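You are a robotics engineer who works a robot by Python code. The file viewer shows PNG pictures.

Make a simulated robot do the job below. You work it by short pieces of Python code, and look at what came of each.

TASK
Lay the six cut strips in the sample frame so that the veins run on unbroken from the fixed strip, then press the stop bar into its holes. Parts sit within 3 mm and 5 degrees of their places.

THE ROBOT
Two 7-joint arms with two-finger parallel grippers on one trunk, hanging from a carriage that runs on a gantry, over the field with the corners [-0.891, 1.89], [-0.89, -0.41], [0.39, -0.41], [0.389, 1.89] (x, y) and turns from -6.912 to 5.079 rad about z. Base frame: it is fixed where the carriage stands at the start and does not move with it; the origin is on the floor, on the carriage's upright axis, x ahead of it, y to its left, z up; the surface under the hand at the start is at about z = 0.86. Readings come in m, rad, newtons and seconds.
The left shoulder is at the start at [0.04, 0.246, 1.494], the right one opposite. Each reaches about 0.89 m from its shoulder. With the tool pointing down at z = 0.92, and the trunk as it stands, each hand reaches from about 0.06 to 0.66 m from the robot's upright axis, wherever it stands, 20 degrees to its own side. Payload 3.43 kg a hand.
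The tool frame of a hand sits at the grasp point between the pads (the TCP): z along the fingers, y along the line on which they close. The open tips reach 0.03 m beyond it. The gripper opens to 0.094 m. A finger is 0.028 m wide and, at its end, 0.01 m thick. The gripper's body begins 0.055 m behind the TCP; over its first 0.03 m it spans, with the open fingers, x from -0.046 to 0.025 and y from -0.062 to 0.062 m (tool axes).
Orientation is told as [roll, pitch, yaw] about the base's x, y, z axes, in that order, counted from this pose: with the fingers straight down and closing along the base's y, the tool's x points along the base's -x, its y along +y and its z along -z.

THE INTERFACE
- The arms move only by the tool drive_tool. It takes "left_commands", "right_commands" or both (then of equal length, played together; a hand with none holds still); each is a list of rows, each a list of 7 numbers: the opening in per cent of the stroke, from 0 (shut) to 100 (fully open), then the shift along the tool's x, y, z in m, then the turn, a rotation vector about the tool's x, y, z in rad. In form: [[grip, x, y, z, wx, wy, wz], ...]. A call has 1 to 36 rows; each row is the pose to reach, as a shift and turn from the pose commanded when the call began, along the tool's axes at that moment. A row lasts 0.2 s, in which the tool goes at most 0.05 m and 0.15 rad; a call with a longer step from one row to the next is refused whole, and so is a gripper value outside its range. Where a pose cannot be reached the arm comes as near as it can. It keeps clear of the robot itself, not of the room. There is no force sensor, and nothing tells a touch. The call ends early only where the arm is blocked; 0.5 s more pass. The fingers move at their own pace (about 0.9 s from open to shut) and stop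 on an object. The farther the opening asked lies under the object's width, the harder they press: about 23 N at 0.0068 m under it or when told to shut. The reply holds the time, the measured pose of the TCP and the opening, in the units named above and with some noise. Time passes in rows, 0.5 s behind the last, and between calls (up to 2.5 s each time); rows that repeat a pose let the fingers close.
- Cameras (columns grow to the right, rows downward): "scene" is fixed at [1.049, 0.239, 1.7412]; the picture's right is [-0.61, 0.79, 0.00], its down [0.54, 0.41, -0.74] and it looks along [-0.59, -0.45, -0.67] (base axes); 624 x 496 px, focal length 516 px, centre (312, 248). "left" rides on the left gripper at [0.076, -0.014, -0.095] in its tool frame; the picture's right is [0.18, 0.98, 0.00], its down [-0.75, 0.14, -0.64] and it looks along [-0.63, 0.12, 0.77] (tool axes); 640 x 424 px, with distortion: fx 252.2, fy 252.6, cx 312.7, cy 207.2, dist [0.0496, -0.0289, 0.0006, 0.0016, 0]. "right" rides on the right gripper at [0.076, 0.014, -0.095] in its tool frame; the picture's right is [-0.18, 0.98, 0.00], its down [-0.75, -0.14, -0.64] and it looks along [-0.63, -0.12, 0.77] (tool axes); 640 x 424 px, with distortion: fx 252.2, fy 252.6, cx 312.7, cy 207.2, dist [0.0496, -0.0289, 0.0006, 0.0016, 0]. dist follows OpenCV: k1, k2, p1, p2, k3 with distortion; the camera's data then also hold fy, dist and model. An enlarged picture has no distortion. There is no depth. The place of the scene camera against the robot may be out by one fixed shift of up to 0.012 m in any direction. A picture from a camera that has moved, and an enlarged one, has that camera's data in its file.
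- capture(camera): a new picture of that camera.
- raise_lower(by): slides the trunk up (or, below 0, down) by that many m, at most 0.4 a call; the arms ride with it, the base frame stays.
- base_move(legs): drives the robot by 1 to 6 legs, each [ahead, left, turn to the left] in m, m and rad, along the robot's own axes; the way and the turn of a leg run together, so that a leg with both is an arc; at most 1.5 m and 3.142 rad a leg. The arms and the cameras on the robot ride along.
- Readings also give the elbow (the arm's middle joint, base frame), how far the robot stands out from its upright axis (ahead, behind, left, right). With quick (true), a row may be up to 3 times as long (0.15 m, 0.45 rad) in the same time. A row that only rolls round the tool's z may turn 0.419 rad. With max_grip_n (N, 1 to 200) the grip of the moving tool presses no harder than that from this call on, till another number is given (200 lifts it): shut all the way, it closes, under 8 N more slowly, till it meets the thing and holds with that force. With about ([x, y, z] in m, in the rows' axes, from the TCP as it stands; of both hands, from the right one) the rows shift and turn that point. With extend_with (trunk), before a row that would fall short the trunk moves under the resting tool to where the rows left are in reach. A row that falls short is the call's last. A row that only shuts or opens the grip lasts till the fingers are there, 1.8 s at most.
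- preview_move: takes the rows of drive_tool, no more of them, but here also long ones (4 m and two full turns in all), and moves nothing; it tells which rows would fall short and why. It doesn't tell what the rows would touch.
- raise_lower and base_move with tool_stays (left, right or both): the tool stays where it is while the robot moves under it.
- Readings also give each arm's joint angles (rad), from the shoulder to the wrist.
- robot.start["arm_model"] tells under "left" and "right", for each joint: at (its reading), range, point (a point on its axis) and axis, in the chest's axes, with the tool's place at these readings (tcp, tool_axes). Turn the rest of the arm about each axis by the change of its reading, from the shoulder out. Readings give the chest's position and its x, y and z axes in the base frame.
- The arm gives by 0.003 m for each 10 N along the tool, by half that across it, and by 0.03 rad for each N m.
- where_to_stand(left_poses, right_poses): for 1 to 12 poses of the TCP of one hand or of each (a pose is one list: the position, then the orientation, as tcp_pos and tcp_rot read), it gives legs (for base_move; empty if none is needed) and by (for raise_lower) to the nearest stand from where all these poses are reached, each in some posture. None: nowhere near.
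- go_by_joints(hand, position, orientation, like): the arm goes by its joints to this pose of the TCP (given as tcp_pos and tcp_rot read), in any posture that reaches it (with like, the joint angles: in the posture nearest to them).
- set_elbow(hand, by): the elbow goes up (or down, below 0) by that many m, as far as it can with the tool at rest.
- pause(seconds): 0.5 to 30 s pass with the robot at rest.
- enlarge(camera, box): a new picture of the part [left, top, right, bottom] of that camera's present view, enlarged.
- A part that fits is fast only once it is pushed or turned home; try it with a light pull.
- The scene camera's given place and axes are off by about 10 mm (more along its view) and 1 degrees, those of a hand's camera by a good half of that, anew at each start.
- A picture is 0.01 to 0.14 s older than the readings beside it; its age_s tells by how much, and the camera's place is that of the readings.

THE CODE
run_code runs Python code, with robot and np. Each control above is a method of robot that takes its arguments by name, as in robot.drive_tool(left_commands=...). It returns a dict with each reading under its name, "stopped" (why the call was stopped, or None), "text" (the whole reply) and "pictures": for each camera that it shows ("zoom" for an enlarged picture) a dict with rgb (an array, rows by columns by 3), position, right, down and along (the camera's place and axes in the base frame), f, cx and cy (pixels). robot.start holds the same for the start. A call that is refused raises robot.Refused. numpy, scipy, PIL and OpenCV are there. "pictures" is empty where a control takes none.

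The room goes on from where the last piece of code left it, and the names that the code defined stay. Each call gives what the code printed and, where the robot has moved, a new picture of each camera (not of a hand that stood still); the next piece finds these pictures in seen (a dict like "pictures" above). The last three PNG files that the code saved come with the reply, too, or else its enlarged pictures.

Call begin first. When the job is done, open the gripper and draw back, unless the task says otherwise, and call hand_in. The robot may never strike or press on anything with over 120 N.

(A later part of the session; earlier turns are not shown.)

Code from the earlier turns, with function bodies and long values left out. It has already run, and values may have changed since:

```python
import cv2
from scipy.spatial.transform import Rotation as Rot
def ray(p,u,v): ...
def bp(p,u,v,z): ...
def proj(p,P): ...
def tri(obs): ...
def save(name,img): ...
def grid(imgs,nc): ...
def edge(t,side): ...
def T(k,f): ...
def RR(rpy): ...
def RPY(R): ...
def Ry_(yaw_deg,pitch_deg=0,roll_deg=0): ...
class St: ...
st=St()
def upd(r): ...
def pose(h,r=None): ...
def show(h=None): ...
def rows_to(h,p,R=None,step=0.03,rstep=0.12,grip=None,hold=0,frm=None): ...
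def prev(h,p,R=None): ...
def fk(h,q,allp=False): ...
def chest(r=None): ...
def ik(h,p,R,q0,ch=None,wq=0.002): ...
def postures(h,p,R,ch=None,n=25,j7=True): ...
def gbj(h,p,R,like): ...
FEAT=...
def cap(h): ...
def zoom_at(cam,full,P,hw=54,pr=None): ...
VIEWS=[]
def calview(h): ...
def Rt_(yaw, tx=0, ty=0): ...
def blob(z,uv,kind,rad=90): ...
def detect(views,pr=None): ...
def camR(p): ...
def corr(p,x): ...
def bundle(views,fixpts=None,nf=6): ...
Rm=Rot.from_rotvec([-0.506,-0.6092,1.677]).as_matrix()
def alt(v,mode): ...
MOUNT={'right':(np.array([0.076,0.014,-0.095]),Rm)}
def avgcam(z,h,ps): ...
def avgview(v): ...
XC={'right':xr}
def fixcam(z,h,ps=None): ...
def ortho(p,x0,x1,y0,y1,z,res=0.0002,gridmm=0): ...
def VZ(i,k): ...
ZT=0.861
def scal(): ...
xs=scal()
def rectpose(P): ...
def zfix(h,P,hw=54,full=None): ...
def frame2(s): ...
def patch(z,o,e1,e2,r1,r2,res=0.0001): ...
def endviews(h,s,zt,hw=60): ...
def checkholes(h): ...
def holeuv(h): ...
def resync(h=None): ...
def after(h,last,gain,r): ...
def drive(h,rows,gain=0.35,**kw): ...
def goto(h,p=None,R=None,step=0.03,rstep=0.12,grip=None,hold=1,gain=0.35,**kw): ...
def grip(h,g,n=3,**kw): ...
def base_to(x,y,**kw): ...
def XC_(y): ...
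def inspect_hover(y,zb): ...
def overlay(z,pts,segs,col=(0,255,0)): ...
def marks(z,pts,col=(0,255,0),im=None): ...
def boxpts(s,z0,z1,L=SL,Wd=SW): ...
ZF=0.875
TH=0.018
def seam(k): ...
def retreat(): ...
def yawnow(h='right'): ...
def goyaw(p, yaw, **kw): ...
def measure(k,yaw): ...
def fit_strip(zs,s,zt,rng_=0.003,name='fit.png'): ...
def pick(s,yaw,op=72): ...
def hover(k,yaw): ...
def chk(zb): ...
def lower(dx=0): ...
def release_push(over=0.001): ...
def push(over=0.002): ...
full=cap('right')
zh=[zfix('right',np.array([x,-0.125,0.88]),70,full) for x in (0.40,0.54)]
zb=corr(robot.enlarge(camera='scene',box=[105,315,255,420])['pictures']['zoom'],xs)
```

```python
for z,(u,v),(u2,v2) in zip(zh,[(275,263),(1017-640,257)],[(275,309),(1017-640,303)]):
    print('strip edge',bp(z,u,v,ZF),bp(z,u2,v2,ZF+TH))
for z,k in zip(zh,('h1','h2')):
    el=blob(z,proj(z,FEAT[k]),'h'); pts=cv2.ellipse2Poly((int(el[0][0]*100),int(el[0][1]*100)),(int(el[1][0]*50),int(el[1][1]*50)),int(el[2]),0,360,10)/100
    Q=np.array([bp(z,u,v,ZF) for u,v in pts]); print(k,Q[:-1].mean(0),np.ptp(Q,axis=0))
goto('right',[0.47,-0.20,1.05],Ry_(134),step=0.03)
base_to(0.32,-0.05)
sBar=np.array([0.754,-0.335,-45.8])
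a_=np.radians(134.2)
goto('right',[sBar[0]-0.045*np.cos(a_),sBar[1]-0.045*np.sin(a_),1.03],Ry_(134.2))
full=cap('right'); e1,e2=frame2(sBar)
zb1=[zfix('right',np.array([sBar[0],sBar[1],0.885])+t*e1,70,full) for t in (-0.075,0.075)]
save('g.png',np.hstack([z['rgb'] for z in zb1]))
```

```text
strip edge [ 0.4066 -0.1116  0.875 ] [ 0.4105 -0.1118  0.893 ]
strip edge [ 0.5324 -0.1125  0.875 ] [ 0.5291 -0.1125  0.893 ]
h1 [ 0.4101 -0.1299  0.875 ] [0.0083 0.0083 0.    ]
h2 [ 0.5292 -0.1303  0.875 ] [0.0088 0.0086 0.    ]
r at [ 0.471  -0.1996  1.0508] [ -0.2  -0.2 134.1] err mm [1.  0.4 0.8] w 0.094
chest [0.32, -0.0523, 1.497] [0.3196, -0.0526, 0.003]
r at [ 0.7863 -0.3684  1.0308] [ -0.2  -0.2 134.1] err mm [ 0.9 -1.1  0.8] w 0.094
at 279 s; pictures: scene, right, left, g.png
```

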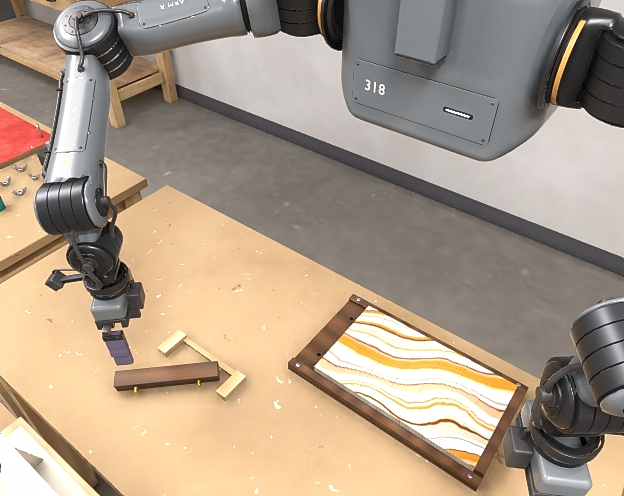

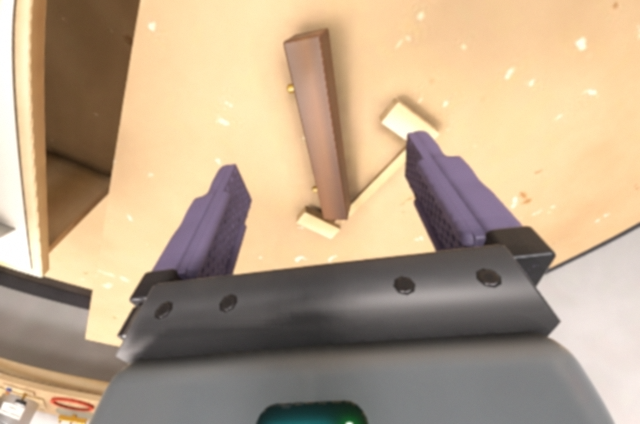

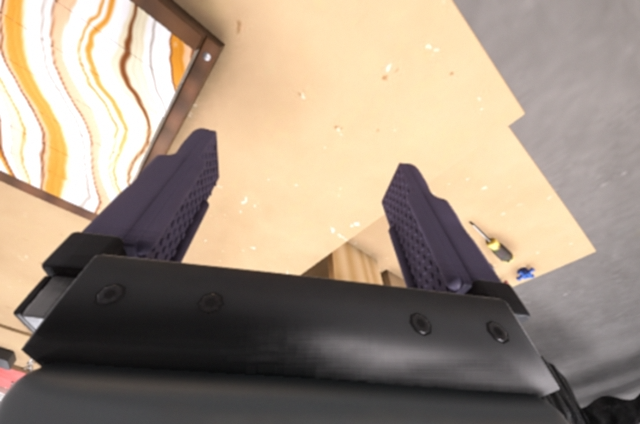

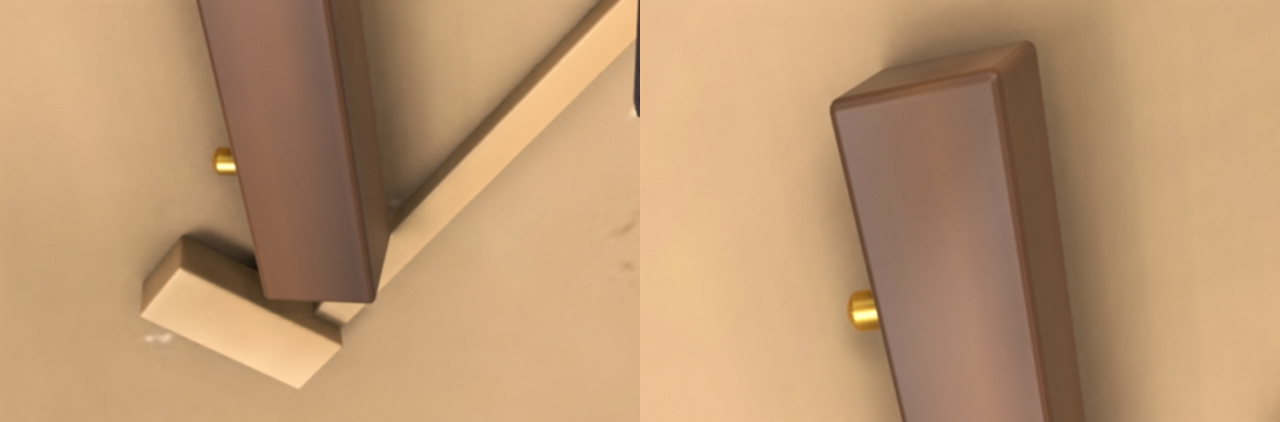

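```python
goto('right',[0.785,-0.305,1.0],Ry_(234))
full=cap('right')
zb2=[zfix('right',np.array([sBar[0],sBar[1],0.88])+t*e1,70,full) for t in (-0.075,0.075)]
zb3=[zfix('scene',np.array([sBar[0],sBar[1],0.88])+t*e1,52) for t in (-0.075,0.075)]
save('g.png',grid([z['rgb'] for z in zb2+zb3],2))
```

```text
r at [ 0.7835 -0.3039  1.0005] [   0.2   -0.2 -126.1] err mm [-1.5  1.1  0.5] w 0.094
at 282 s; pictures: scene, right, g.png
```

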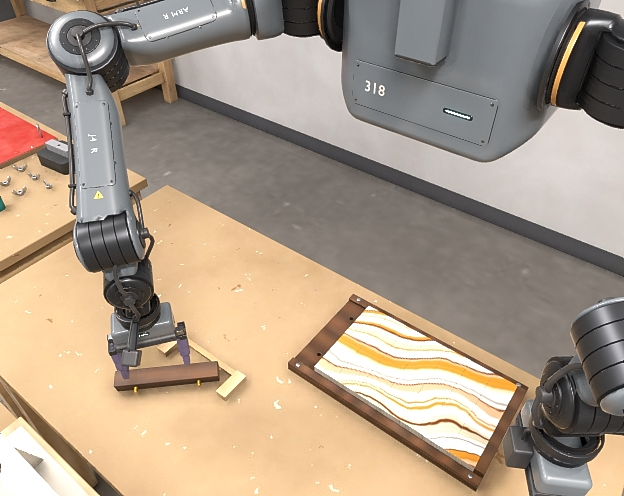

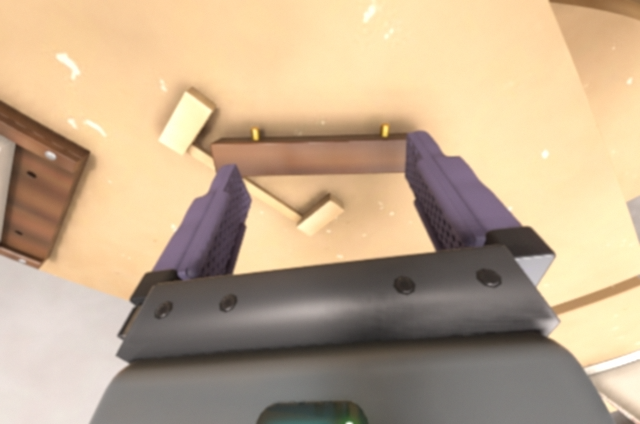

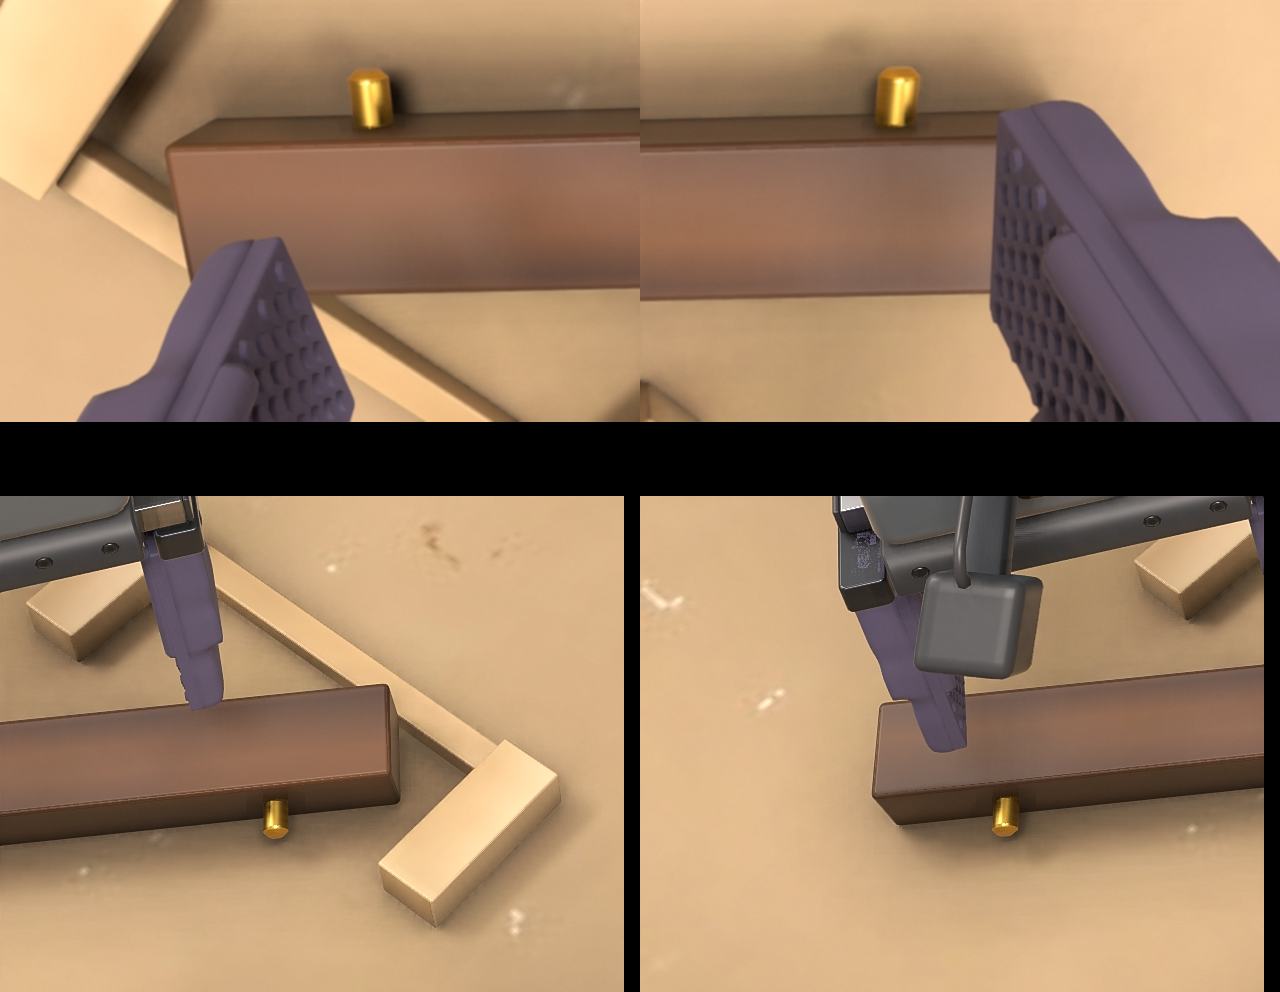

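```python
def show_tri(n,obs):
    X,r=tri(obs); q=X-np.array([sBar[0],sBar[1],ZT]); print(n,X,'bar axes mm',(np.array([q@e1,q@e2,q[2]])*1000).round(1),[x.tolist() for x in r]); return X
show_tri('A top pinside',[(zb1[0],265,298),(zb2[0],166,149),(zb3[0],391,773-496)])
show_tri('A top back',[(zb1[0],376,302),(zb3[0],388,685-496)])
show_tri('A bottom pinside',[(zb2[0],218,118),(zb3[0],399,801-496)])
show_tri('B top pinside',[(zb1[1],830-640,104),(zb3[1],873-640,796-496)])
show_tri('B top back',[(zb1[1],998-640,72),(zb3[1],880-640,704-496)])
show_tri('B bottom pinside',[(zb1[1],885-640,68),(zb3[1],898-640,825-496)])
show_tri('pinA tip',[(zb1[0],214,161),(zb2[0],369,71),(zb3[0],276,833-496)])
show_tri('pinB tip',[(zb1[1],848-640,311),(zb2[1],900-640,69),(zb3[1],1006-640,831-496)])
print('B bottom back',bp(zb1[1],1033-640,41,ZT), (bp(zb1[1],1033-640,41,ZT)-[sBar[0],sBar[1],0])@e2)
print('pin dia',np.linalg.norm(bp(zb2[0],351,95,0.876)-bp(zb2[0],391,95,0.876)))
print('hand-only'); 
show_tri('A top pinside',[(zb1[0],265,298),(zb2[0],166,149)])
show_tri('pinA tip',[(zb1[0],214,161),(zb2[0],369,71)])
show_tri('pinB tip',[(zb1[1],848-640,311),(zb2[1],900-640,69)])
for z,uv in [(zb1[0],(265,298)),(zb1[0],(376,302)),(zb1[1],(190,104)),(zb1[1],(358,72)),(zb2[0],(166,149)),(zb2[0],(500,290)),(zb2[1],(150,296)),(zb2[1],(150,142))]:
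    q=bp(z,*uv,0.891)-[sBar[0],sBar[1],0]; print((np.array([q@e1,q@e2])*1000).round(1))
```

```text
A top pinside [ 0.6983 -0.2492  0.8876] bar axes mm [-100.3   19.9   26.6] [[2.7, 0.8], [-3.3, 1.4], [-2.6, 3.4]]
A top back [ 0.6763 -0.2701  0.8948] bar axes mm [-100.6  -10.4   33.8] [[0.6, 0.4], [-0.3, 0.5]]
A bottom pinside [ 0.6924 -0.2554  0.8585] bar axes mm [-100.    11.3   -2.5] [[-1.7, 6.3], [-1.3, 4.3]]
B top pinside [ 0.835  -0.3906  0.887 ] bar axes mm [96.3 19.3 26. ] [[3.5, 4.4], [-2.6, 1.5]]
B top back [ 0.8138 -0.4114  0.8946] bar axes mm [ 96.4 -10.4  33.6] [[1.9, 2.4], [-1.3, 0.8]]
B bottom pinside [ 0.8293 -0.3965  0.8579] bar axes mm [96.6 11.1 -3.1] [[2.8, 3.6], [-2.3, 1.3]]
pinA tip [ 0.7306 -0.2717  0.8715] bar axes mm [-61.7  27.3  10.5] [[1.8, 1.0], [-2.6, 3.7], [-2.6, 3.9]]
pinB tip [ 0.8143 -0.3575  0.8714] bar axes mm [58.2 27.6 10.4] [[3.4, 4.6], [-2.6, 3.0], [-4.8, 3.8]]
B bottom back [ 0.8087 -0.416   0.861 ] -0.017251782899228955
pin dia 0.008013561845279219
hand-only
A top pinside [ 0.6994 -0.2495  0.8883] bar axes mm [-99.3  20.5  27.3] [[0.0, 0.0], [0.1, -0.1]]
pinA tip [ 0.7313 -0.2717  0.8713] bar axes mm [-61.3  27.9  10.3] [[-0.5, -0.5], [-0.6, 0.7]]
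pinB tip [ 0.8152 -0.3577  0.8708] bar axes mm [58.9 28.   9.8] [[0.7, 0.5], [0.7, -0.6]]
[-96.7  20.1]
[-104.2  -10.3]
[97.5 19.2]
[ 96.4 -10.1]
[-98.1  21.8]
[-37.  -12.1]
[ 38. -12.]
[34.6 22.7]
at 282 s; pictures: none, as the robot has not moved
```

```python
def Rax(x,z):
    x=np.array(x,float);z=np.array(z,float);z/=np.linalg.norm(z);x=x-z*(x@z);x/=np.linalg.norm(x);return np.array([x,np.cross(z,x),z]).T
ch=(np.array([0.04,-0.38,1.497]),np.eye(3))
def handover(C,roll,sx):
    a=np.radians(roll); zR=np.array([0,np.sin(a),-np.cos(a)]); n=np.array([0,-np.cos(a),-np.sin(a)])
    RRt=Rax([-1,0,0],zR); pR=C+[-0.082,0,0]-0.025*zR
    RLt=Rax([sx,0,0],n); pL=C-0.035*n
    return pR,RRt,pL,RLt
for roll in (45,60):
  for sx in (-1,1):
    pR,RRt,pL,RLt=handover(np.array([0.50,-0.38,0.95]),roll,sx)
    q,e,mg=ik('right',pR,RRt,np.array([1.2,0.9,-1.9,1.7,-1,-0.2,2.2]),ch); print(roll,sx,'R',q.round(2),round(e,4),round(mg,2),fk('right',q,True)[2][3].round(2))
    q,e,mg=ik('left',pL,RLt,np.array([1.2,0.9,-1.9,1.7,-1,-0.2,2.2 if sx<0 else -0.9]),ch); print(roll,sx,'L',q.round(2),round(e,4),round(mg,2),fk('left',q,True)[2][3].round(2))
for yaw,q7 in ((0,2.2),(180,-0.9)):
    q,e,mg=ik('left',[0.469,-0.13,0.93],Ry_(yaw),np.array([1.2,0.9,-1.9,1.7,-1,-0.2,q7]),ch); print('insert',q.round(2),round(e,4),round(mg,2))
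```

```text
45 -1 R [ 0.79  0.63 -1.58  1.59 -0.52 -0.    2.19] 0.0 0.81 [ 0.25 -0.42 -0.21]
45 -1 L [ 0.88  0.53 -1.53  1.34 -0.62  0.16  2.16] 0.0 0.84 [ 0.28  0.39 -0.2 ]
45 1 R [ 0.79  0.63 -1.58  1.59 -0.52 -0.    2.19] 0.0 0.81 [ 0.25 -0.42 -0.21]
45 1 L [ 0.92  0.53 -1.6   1.34 -0.58  0.18 -0.94] 0.0 0.89 [ 0.28  0.39 -0.19]
60 -1 R [ 0.68  0.65 -1.53  1.47 -0.38  0.31  2.07] 0.0 0.93 [ 0.22 -0.43 -0.22]
60 -1 L [ 0.97  0.45 -1.56  1.38 -0.81 -0.09  2.3 ] 0.0 0.66 [ 0.3   0.36 -0.18]
60 1 R [ 0.68  0.65 -1.53  1.47 -0.38  0.31  2.07] 0.0 0.93 [ 0.22 -0.43 -0.22]
60 1 L [ 1.02  0.45 -1.65  1.39 -0.76 -0.06 -0.8 ] 0.0 0.71 [ 0.31  0.36 -0.17]
insert [ 1.04  0.69 -1.76  1.46 -0.99 -0.34  2.27] 0.0 0.48
insert [ 1.08  0.69 -1.81  1.46 -0.97 -0.32 -0.85] 0.0 0.5
at 282 s; pictures: none, as the robot has not moved
```

```python
ez=np.array([0,0,1.]); tl=np.radians(13.5)
wup=np.sin(tl)*e2+np.cos(tl)*ez
Cb=np.array([sBar[0],sBar[1],ZT])-0.0012*e1+0.0016*e2+0.0173*ez
Rg=Rax(e1,-wup); pg_=Cb+0.082*e1+0.025*wup
print(pg_,np.degrees(RPY(Rg)))
goto('right',pg_+0.08*wup,Rg,grip=54,rstep=0.13)
goto('right',pg_+0.028*wup,Rg,step=0.012)
z=zfix('right',Cb+0.082*e1+0.014*wup,110)
nb=np.cos(tl)*e2-np.sin(tl)*ez
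P=[Cb+u*e1+a*0.016*nb+0.014*wup for u in (0.0985,0.082,0.06) for a in (-1,1)]+[Cb+0.06*e1+0.028*nb]
z2=zfix('scene',pg_,60)
save('g.png',np.hstack([marks(z,P)[:420],z2['rgb'][:420]]))
```

```text
[ 0.8157 -0.3877  0.9026] [ 13.5   0.  134.2]
r at [ 0.8283 -0.3752  0.9804] [ 13.6  -0.3 134.3] err mm [-0.8 -0.5  0. ] w 0.0509
r at [ 0.8225 -0.3837  0.9301] [ 13.6  -0.3 134.4] err mm [ 2.2 -0.5  0.3] w 0.0509
at 287 s; pictures: scene, right, g.png
```

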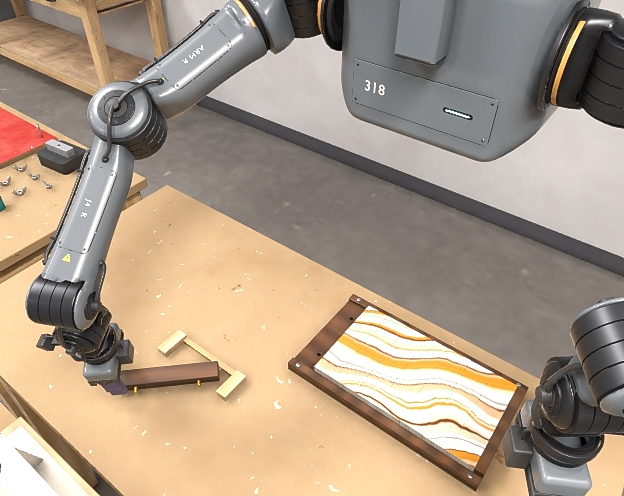

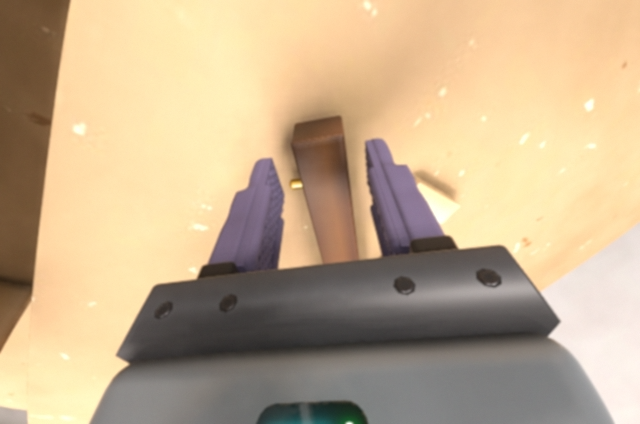

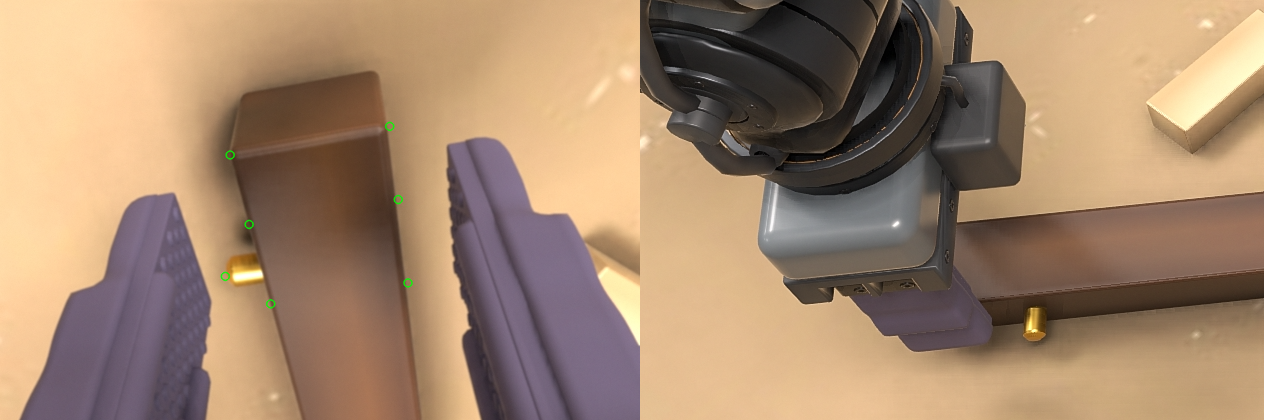

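```python
goto('right',pg_,Rg,step=0.007)
grip('right',0,5)
zA=robot.enlarge(camera='right',box=[210,100,430,246])['pictures']['zoom']
goto('right',st.cmd['right'][0]+[0.0,0,0.05],step=0.01)
zB=robot.enlarge(camera='right',box=[210,100,430,246])['pictures']['zoom']
z2=zfix('scene',Cb+[0,0,0.03],80)
save('g.png',grid([zA['rgb'],zB['rgb'],z2['rgb']],2))
```

```text
r at [ 0.8165 -0.3871  0.9017] [ 13.7   0.2 134.4] err mm [ 0.8  0.6 -0.9] w 0.0509
grip 0.0314 [0.8165, -0.3871, 0.9015]
r at [ 0.8165 -0.3879  0.9538] [ 13.6   0.2 134.4] err mm [ 0.5 -0.4  1.5] w 0.0314
at 292 s; pictures: scene, right, g.png
```

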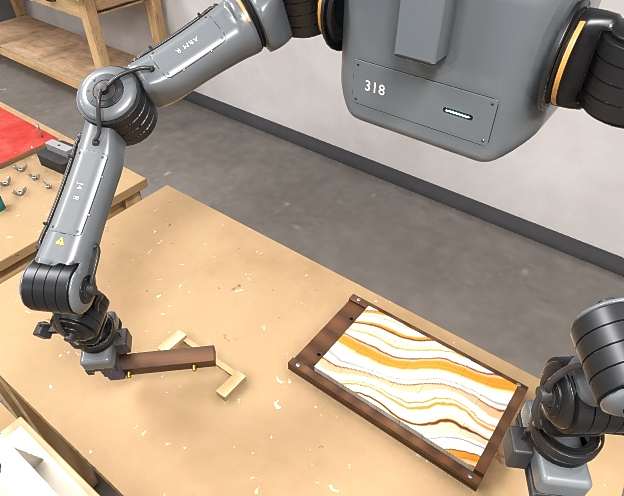

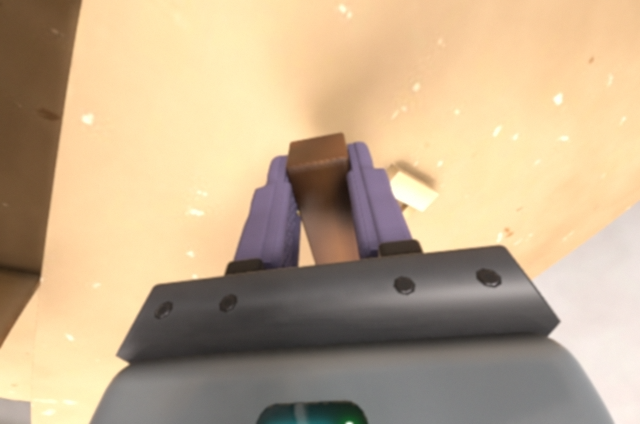

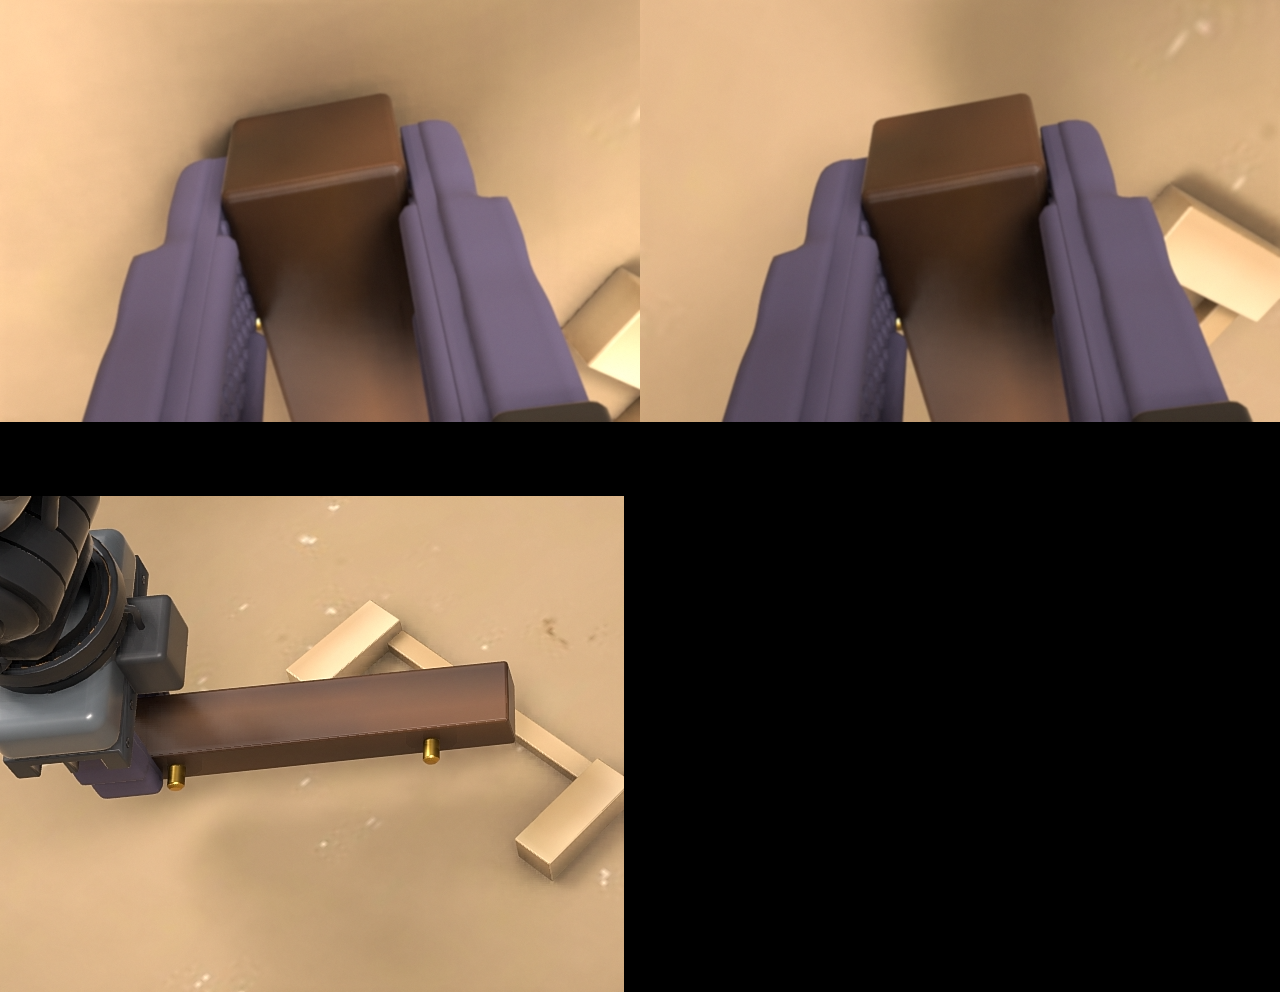

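```python
goto('right',st.cmd['right'][0]+[-0.03,0.02,0.05],step=0.015)
goto('right',[0.72,-0.22,1.0],Ry_(0,0,13.5),step=0.02,rstep=0.08)
base_to(0.04,-0.38)
CH=np.array([0.50,-0.38,0.945])
pR,RRt,pL,RLt=handover(CH,45,1)
goto('right',pR,RRt,step=0.02,rstep=0.07); show()
zB=robot.enlarge(camera='right',box=[210,100,430,246])['pictures']['zoom']
z2=zfix('scene',CH,70)
save('g.png',grid([zB['rgb'],z2['rgb']],2))
```

```text
r at [ 0.7859 -0.3672  1.0016] [ 13.6   0.2 134.4] err mm [-0.2  0.5 -1.2] w 0.0314
r at [ 0.7199 -0.2195  0.9994] [13.7  0.  -0.2] err mm [-0.1  0.5 -0.6] w 0.0314
chest [0.0402, -0.3805, 1.497] [0.0409, -0.3838, -0.004]
r at [ 0.4161 -0.3975  0.9641] [45.1 -0.2 -0.1] err mm [-1.9  0.2  1.4] w 0.0314
left [ 0.4024 -0.0418  1.1305] [  0.06  -0.17 -60.22] w 0.0942 q [1.552, 1.201, -1.901, 2.121, -1.271, -0.187, 1.417]
right [ 0.4161 -0.3975  0.9641] [45.15 -0.23 -0.06] w 0.0314 q [0.632, 0.609, -1.351, 1.567, -0.649, -0.058, 2.072]
at 305 s; pictures: scene, right, left, g.png
```

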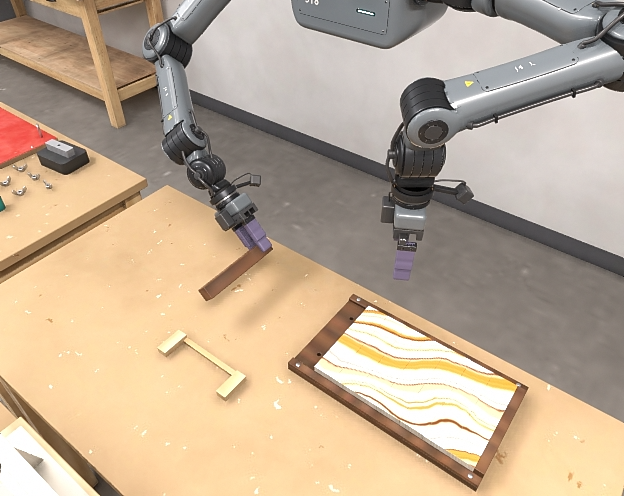

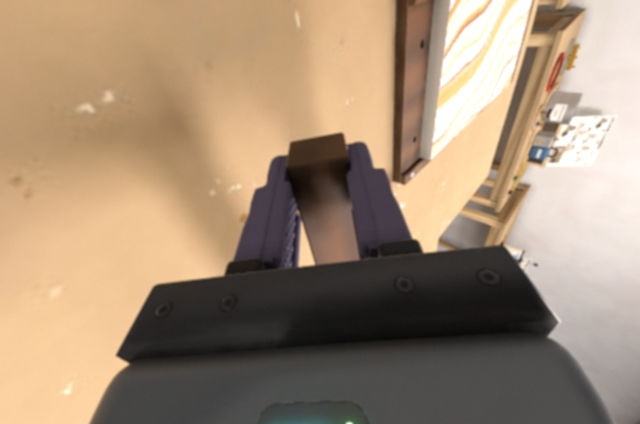

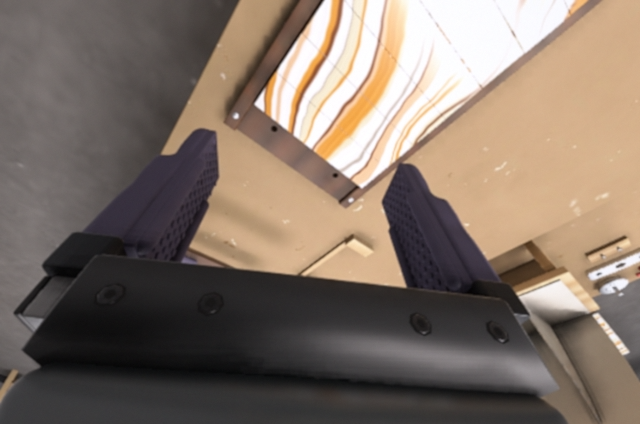

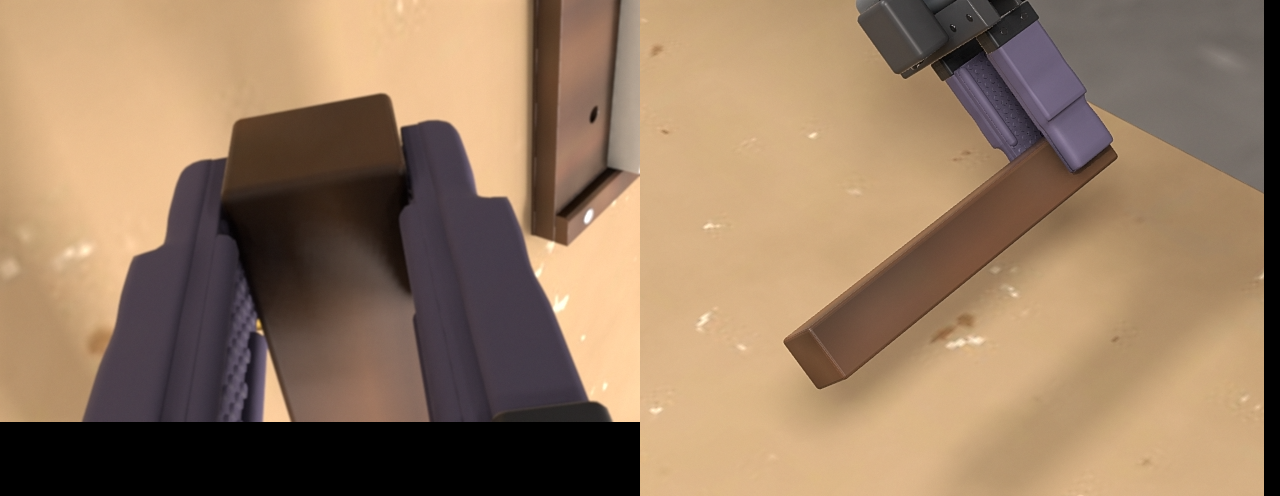

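```python
LV=[]
for p,R in [([0.42,-0.11,1.02],Rt_(-10)),([0.47,-0.09,1.0],Rt_(-100)),([0.47,-0.03,1.08],Rt_(-100,0,10)),([0.53,-0.12,1.02],Rt_(-190)),([0.50,-0.06,1.09],Rt_(-180,0,10))]:
    goto('left',p,R,step=0.04,rstep=0.14)
    LV.append(calview('left')); VIEWS.pop()
print([(v['pose'][1].T@(v['full']['position']-v['pose'][0])).round(4) for v in LV])
ML=Rot.from_matrix([v['pose'][1].T@camR(v['full']) for v in LV]).mean().as_matrix(); print(ML,Rm)
MOUNT['left']=(np.array([0.076,-0.014,-0.095]),ML)
save('g.png',grid(detect(LV),8))
xl,_,s=bundle([avgview(v) for v in LV],fixpts={k:np.array(v) for k,v in FEAT.items()}); XC['left']=xl
print(s.fun.reshape(-1,2).round(1).tolist())
```

```text
l at [ 0.4205 -0.1074  1.0177] [ -0.1   0.3 -10.3] err mm [ 0.5  2.6 -2.3] w 0.0942
l at [ 0.4696 -0.0905  1.0006] [  -0.1   -0.1 -100. ] err mm [-0.4 -0.5  0.6] w 0.0942
l at [ 0.4693 -0.028   1.0814] [   0.2    9.9 -100.1] err mm [-0.7  2.   1.4] w 0.0942
l at [ 0.5293 -0.1203  1.0198] [ -0.2   0.2 170. ] err mm [-0.7 -0.3 -0.2] w 0.0942
l at [ 0.5011 -0.0608  1.0914] [   0.    10.1 -179.7] err mm [ 1.1 -0.8  1.4] w 0.0942
[array([ 0.078 , -0.0153, -0.0947]), array([ 0.0777, -0.0151, -0.096 ]), array([ 0.0751, -0.0134, -0.0951]), array([ 0.0752, -0.013 , -0.095 ]), array([ 0.0746, -0.0154, -0.096 ])]
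[[ 0.185  -0.7528 -0.6318]
 [ 0.9827  0.1426  0.118 ]
 [ 0.0013 -0.6427  0.7661]] [[-0.1847 -0.7534 -0.6311]
 [ 0.9828 -0.1419 -0.1183]
 [-0.0004 -0.6421  0.7666]]
rms mm 0.359 max 0.93
cam [ 0.0041 -0.0016  0.0064 -0.0029 -0.0047 -0.0014] sd [0.0004 0.0008 0.0003 0.0027 0.0013 0.001 ]
h1 [ 0.4094 -0.1296  0.8739]
h2 [ 0.5292 -0.1297  0.8739]
s1 [ 0.3588 -0.1445  0.8829]
s2 [ 0.5799 -0.1449  0.8825]
s3 [0.3593 0.2237 0.8828]
s4 [0.5803 0.2233 0.8827]
[[-0.2, 0.4], [-0.0, 0.7], [-0.3, -0.2], [-0.1, 0.7], [0.0, -0.7], [0.6, -0.3], [0.6, 0.1], [-0.1, -0.9], [-0.1, -0.5], [-0.1, -0.2], [0.1, -0.1], [0.1, 0.3], [-0.5, -0.1], [-0.0, 0.1], [0.1, 0.4], [0.2, 0.1]]
at 318 s; pictures: scene, left, g.png
```

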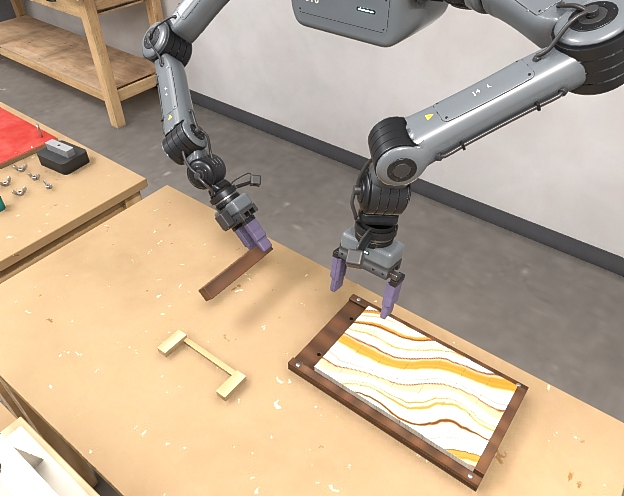

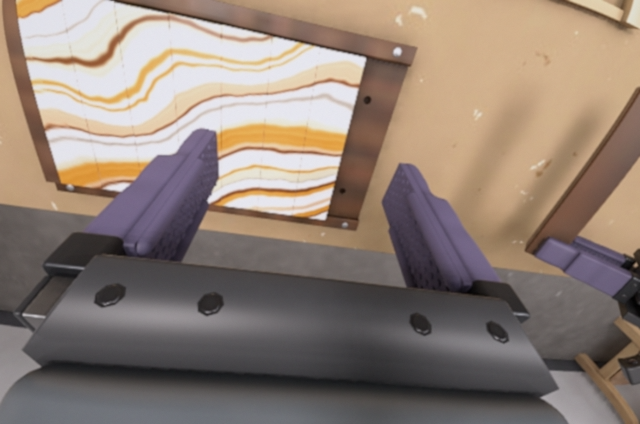

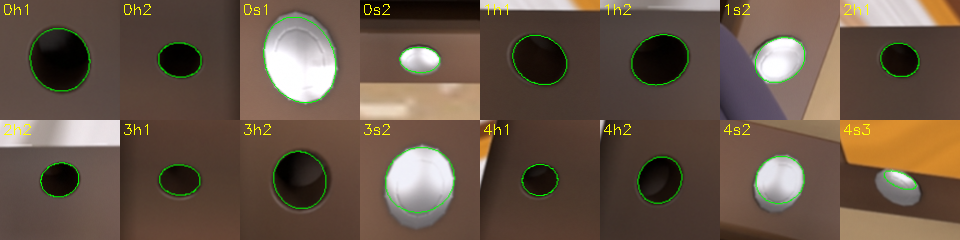

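```python
nH=RLt[:,2]
print(prev('left',pL-0.10*nH+[0.04,0,0],RLt))
goto('left',pL-0.10*nH+[0.04,0,0],RLt,grip=60,step=0.025,rstep=0.1)
def barpts(C,u,n,W=0.028,Hh=0.032,L=0.198):
    w=np.cross(u,n)
    return [C+a*L/2*u+b*W/2*w+c*Hh/2*n for c in (-1,1) for a,b in ((-1,-1),(-1,1),(1,1),(1,-1))]+[C+a*0.06*u+0.028*n for a in (-1,1)]
ux=np.array([1.,0,0]); P=barpts(CH,ux,nH); full=cap('left')
zl1=[zfix('left',CH+t*ux-0.016*nH,70,full) for t in (-0.07,0.085)]
zs1=zfix('scene',CH+0.04*ux,52)
save('g.png',grid([marks(z,P) for z in zl1+[zs1]],2))
print(prev('left',pL,RLt))
```

```text
every row is in reach
l at [ 0.5398 -0.2841  1.0412] [ 45.   -0.3 180. ] err mm [-0.2  0.4  0.7] w 0.0562
every row is in reach
at 321 s; pictures: scene, left, g.png
```

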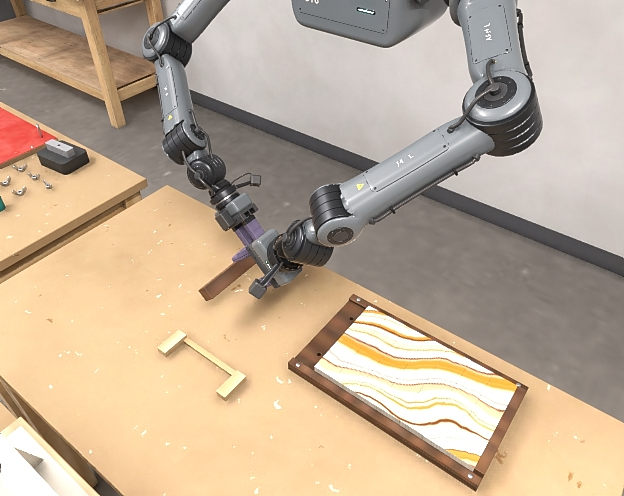

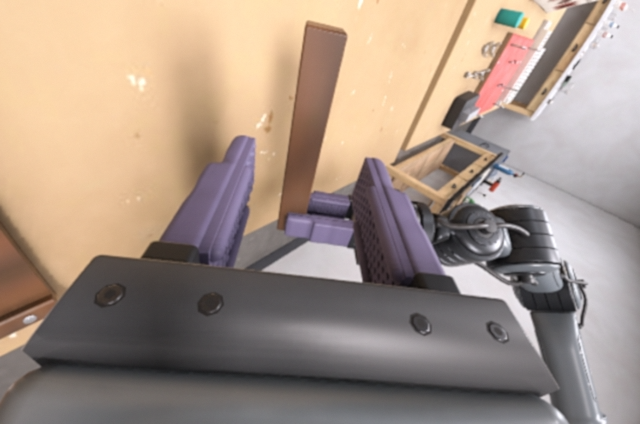

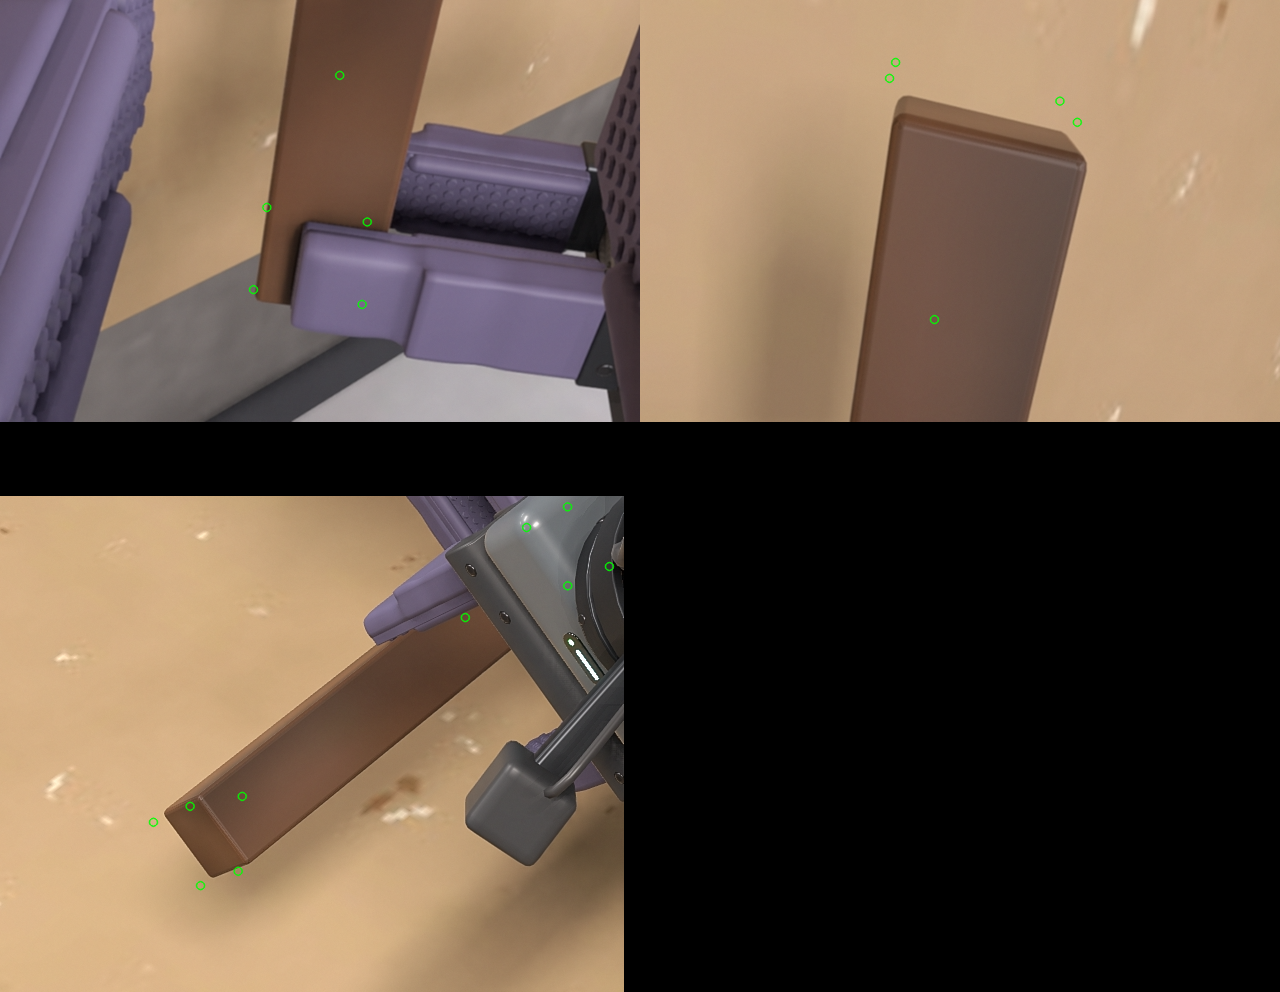

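```python
wH=RRt[:,2]*-1
def loc(X): q=X-CH; return (np.array([q[0],q@wH,q@nH])*1000).round(1)
def onplane(z,u,v,o,n):
    d=ray(z,u,v); return z['position']+d*((o-z['position'])@n)/(d@n)
for z,uv in [(zl1[1],(895-640,116)),(zl1[1],(1087-640,160)),(zl1[1],(852-640,420)),(zl1[1],(1028-640,420)),(zl1[0],(256,301)),(zl1[0],(298,2)),(zl1[0],(442,2))]:
    print(loc(onplane(z,*uv,CH-0.016*nH,nH)))
for a,b in [((1087-640,160),(201,796-496)),((894-640,115),(249,862-496)),((1066-640,131),(164,812-496)),((901-640,94),(212,878-496))]:
    X,r=tri([(zl1[1],*a),(zs1,*b)]); print('tri',loc(X),r)
print(loc(pose('right')[0]),loc(st.cmd['right'][0]))
```

```text
[ 94.7 -12.4 -16. ]
[ 94.7  16.7 -16. ]
[ 51.5 -12.5 -16. ]
[ 57.1  16.9 -16. ]
[-103.1  -12.8  -16. ]
[-13.3 -12.7 -16. ]
[ -7.7  16.6 -16. ]
tri [ 95.6  15.4 -21.6] [array([-3.2, -4. ]), array([-0.1, -2. ])]
tri [ 95.4 -13.  -20. ] [array([-3.3, -2.3]), array([-0.5, -1.5])]
tri [95.8 15.2 10.4] [array([-1.7, -1.9]), array([-0.1, -1.1])]
tri [ 95.6 -13.2  11.2] [array([-5. , -3.5]), array([-0.8, -2.5])]
[-84.3  25.7  -1. ] [-82.7  25.3  -0.4]
at 321 s; pictures: none, as the robot has not moved
```

```python
CH2=CH+[-0.0042,0,0]+0.002*wH-0.0008*nH
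pL2=CH2-0.034*nH
goto('left',pL2-0.04*nH,RLt,step=0.02)
goto('left',pL2-0.015*nH,RLt,step=0.01)
goto('left',pL2,RLt,step=0.006)
zl2=robot.enlarge(camera='left',box=[200,90,440,250])['pictures']['zoom']
zr2=robot.enlarge(camera='right',box=[210,160,450,320])['pictures']['zoom']
zs2=zfix('scene',CH2,52)
save('g.png',grid([zl2['rgb'],zr2['rgb'],zs2['rgb']],2)); show()
```

```text
l at [ 0.4965 -0.3297  0.9988] [ 44.9  -0.2 180. ] err mm [ 0.7 -1.2 -0.5] w 0.0562
l at [ 0.4942 -0.3471  0.9808] [  45.     0.2 -179.9] err mm [-1.6 -0.9 -0.8] w 0.0562
l at [ 0.4961 -0.357   0.9705] [  45.     0.2 -179.9] err mm [ 0.3 -0.2 -0.5] w 0.0562
left [ 0.4961 -0.357   0.9705] [  45.03    0.17 -179.85] w 0.0562 q [1.075, 0.515, -1.899, 1.379, -0.351, 0.232, -0.761]
right [ 0.4158 -0.3976  0.9639] [45.15 -0.11 -0.06] w 0.0315 q [0.641, 0.613, -1.361, 1.573, -0.646, -0.058, 2.08]
at 324 s; pictures: scene, left, g.png
```

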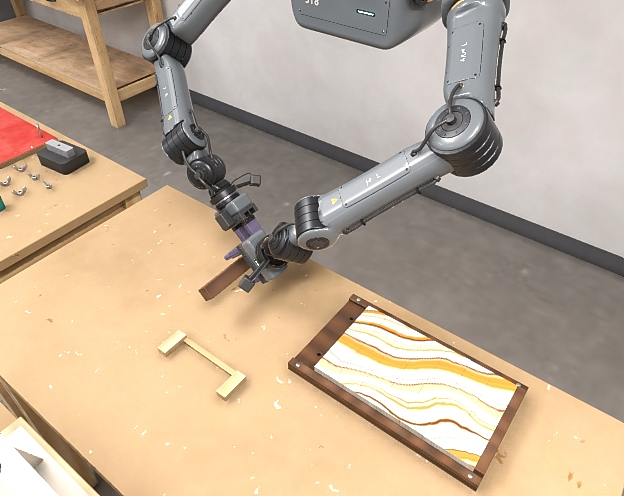

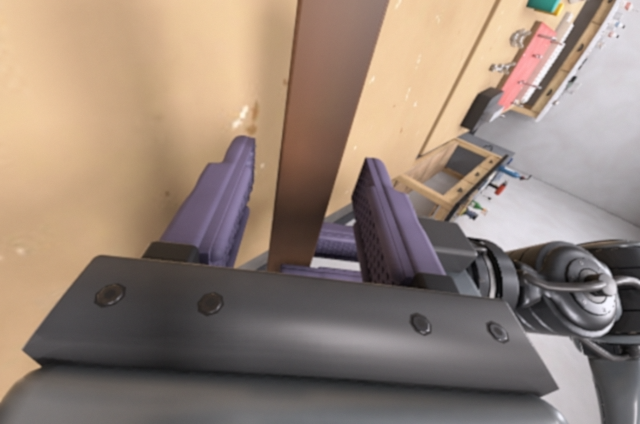

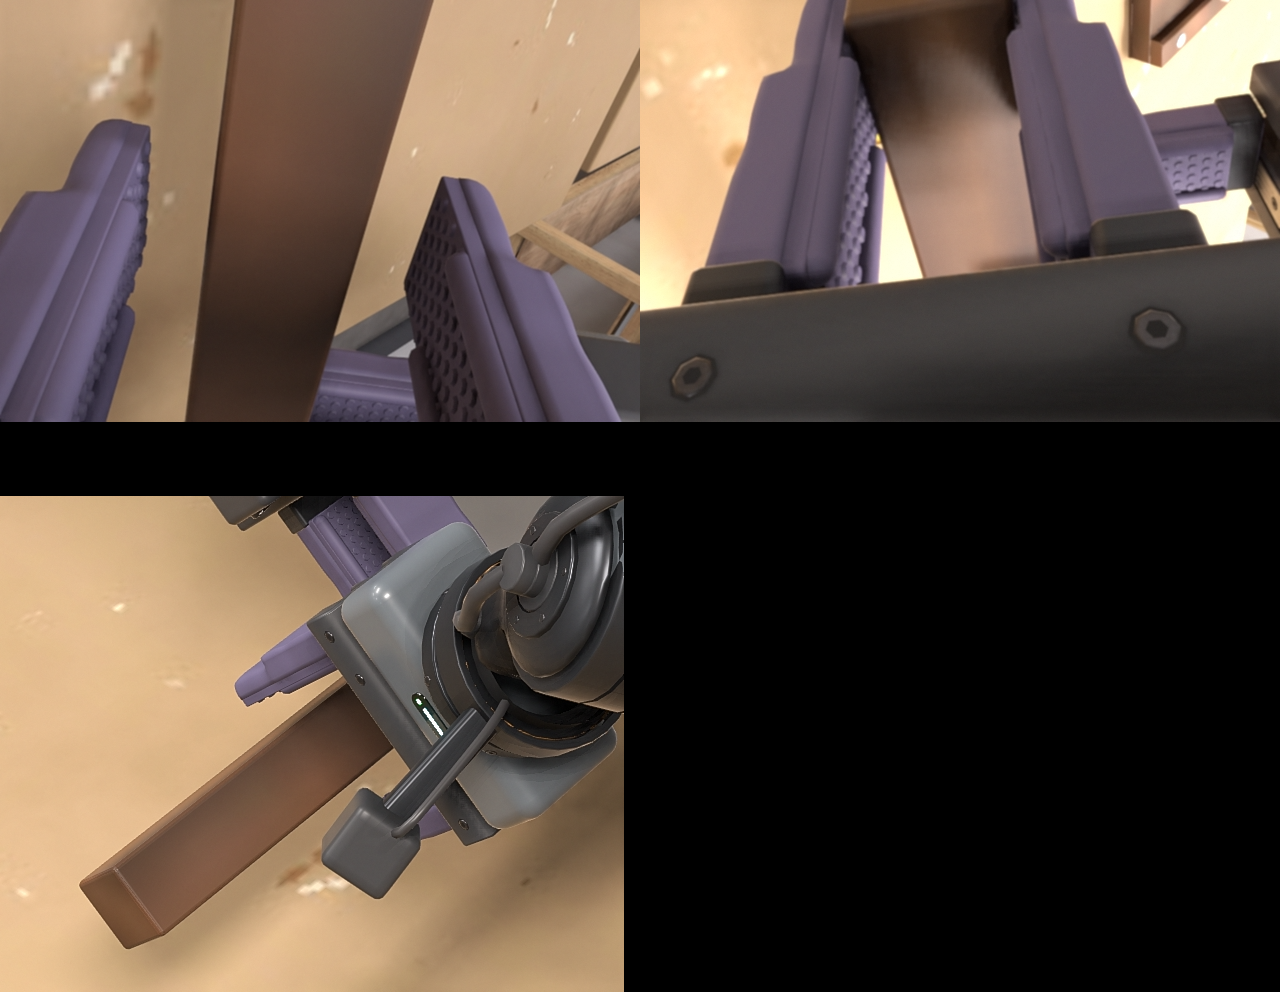

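```python
z=fixcam(zl2,'left'); pLm,RLm=pose('left')
o=pLm+0.018*RLm[:,2]
for uv in [(227,2),(432,2),(186,420),(307,420)]:
    print((RLm.T@(onplane(z,*uv,o,RLm[:,2])-pLm)*1000).round(1))
o=pLm+0.014*RLm[:,0]
for uv in [(150,126),(443,178)]:
    print('tip',(RLm.T@(onplane(z,*uv,o,RLm[:,0])-pLm)*1000).round(1))
```

```text
[ 42.7 -16.1  18. ]
[48.4 14.3 18. ]
[-54.9 -15.2  18. ]
[-49.4  13.8  18. ]
tip [ 14.  -28.8  30.8]
tip [14.  29.4 30.1]
at 324 s; pictures: none, as the robot has not moved
```

```python
grip('left',0,5); show()
zl3=robot.enlarge(camera='left',box=[200,90,440,250])['pictures']['zoom']
```

```text
grip 0.0294 [0.496, -0.3566, 0.9701]
left [ 0.496  -0.3566  0.9701] [  45.03    0.17 -179.85] w 0.0294 q [1.073, 0.515, -1.899, 1.377, -0.351, 0.232, -0.763]
right [ 0.4159 -0.3977  0.9639] [45.15 -0.11 -0.06] w 0.0315 q [0.641, 0.613, -1.361, 1.573, -0.646, -0.058, 2.08]
at 326 s; pictures: scene, left, 545_zoom.png
```

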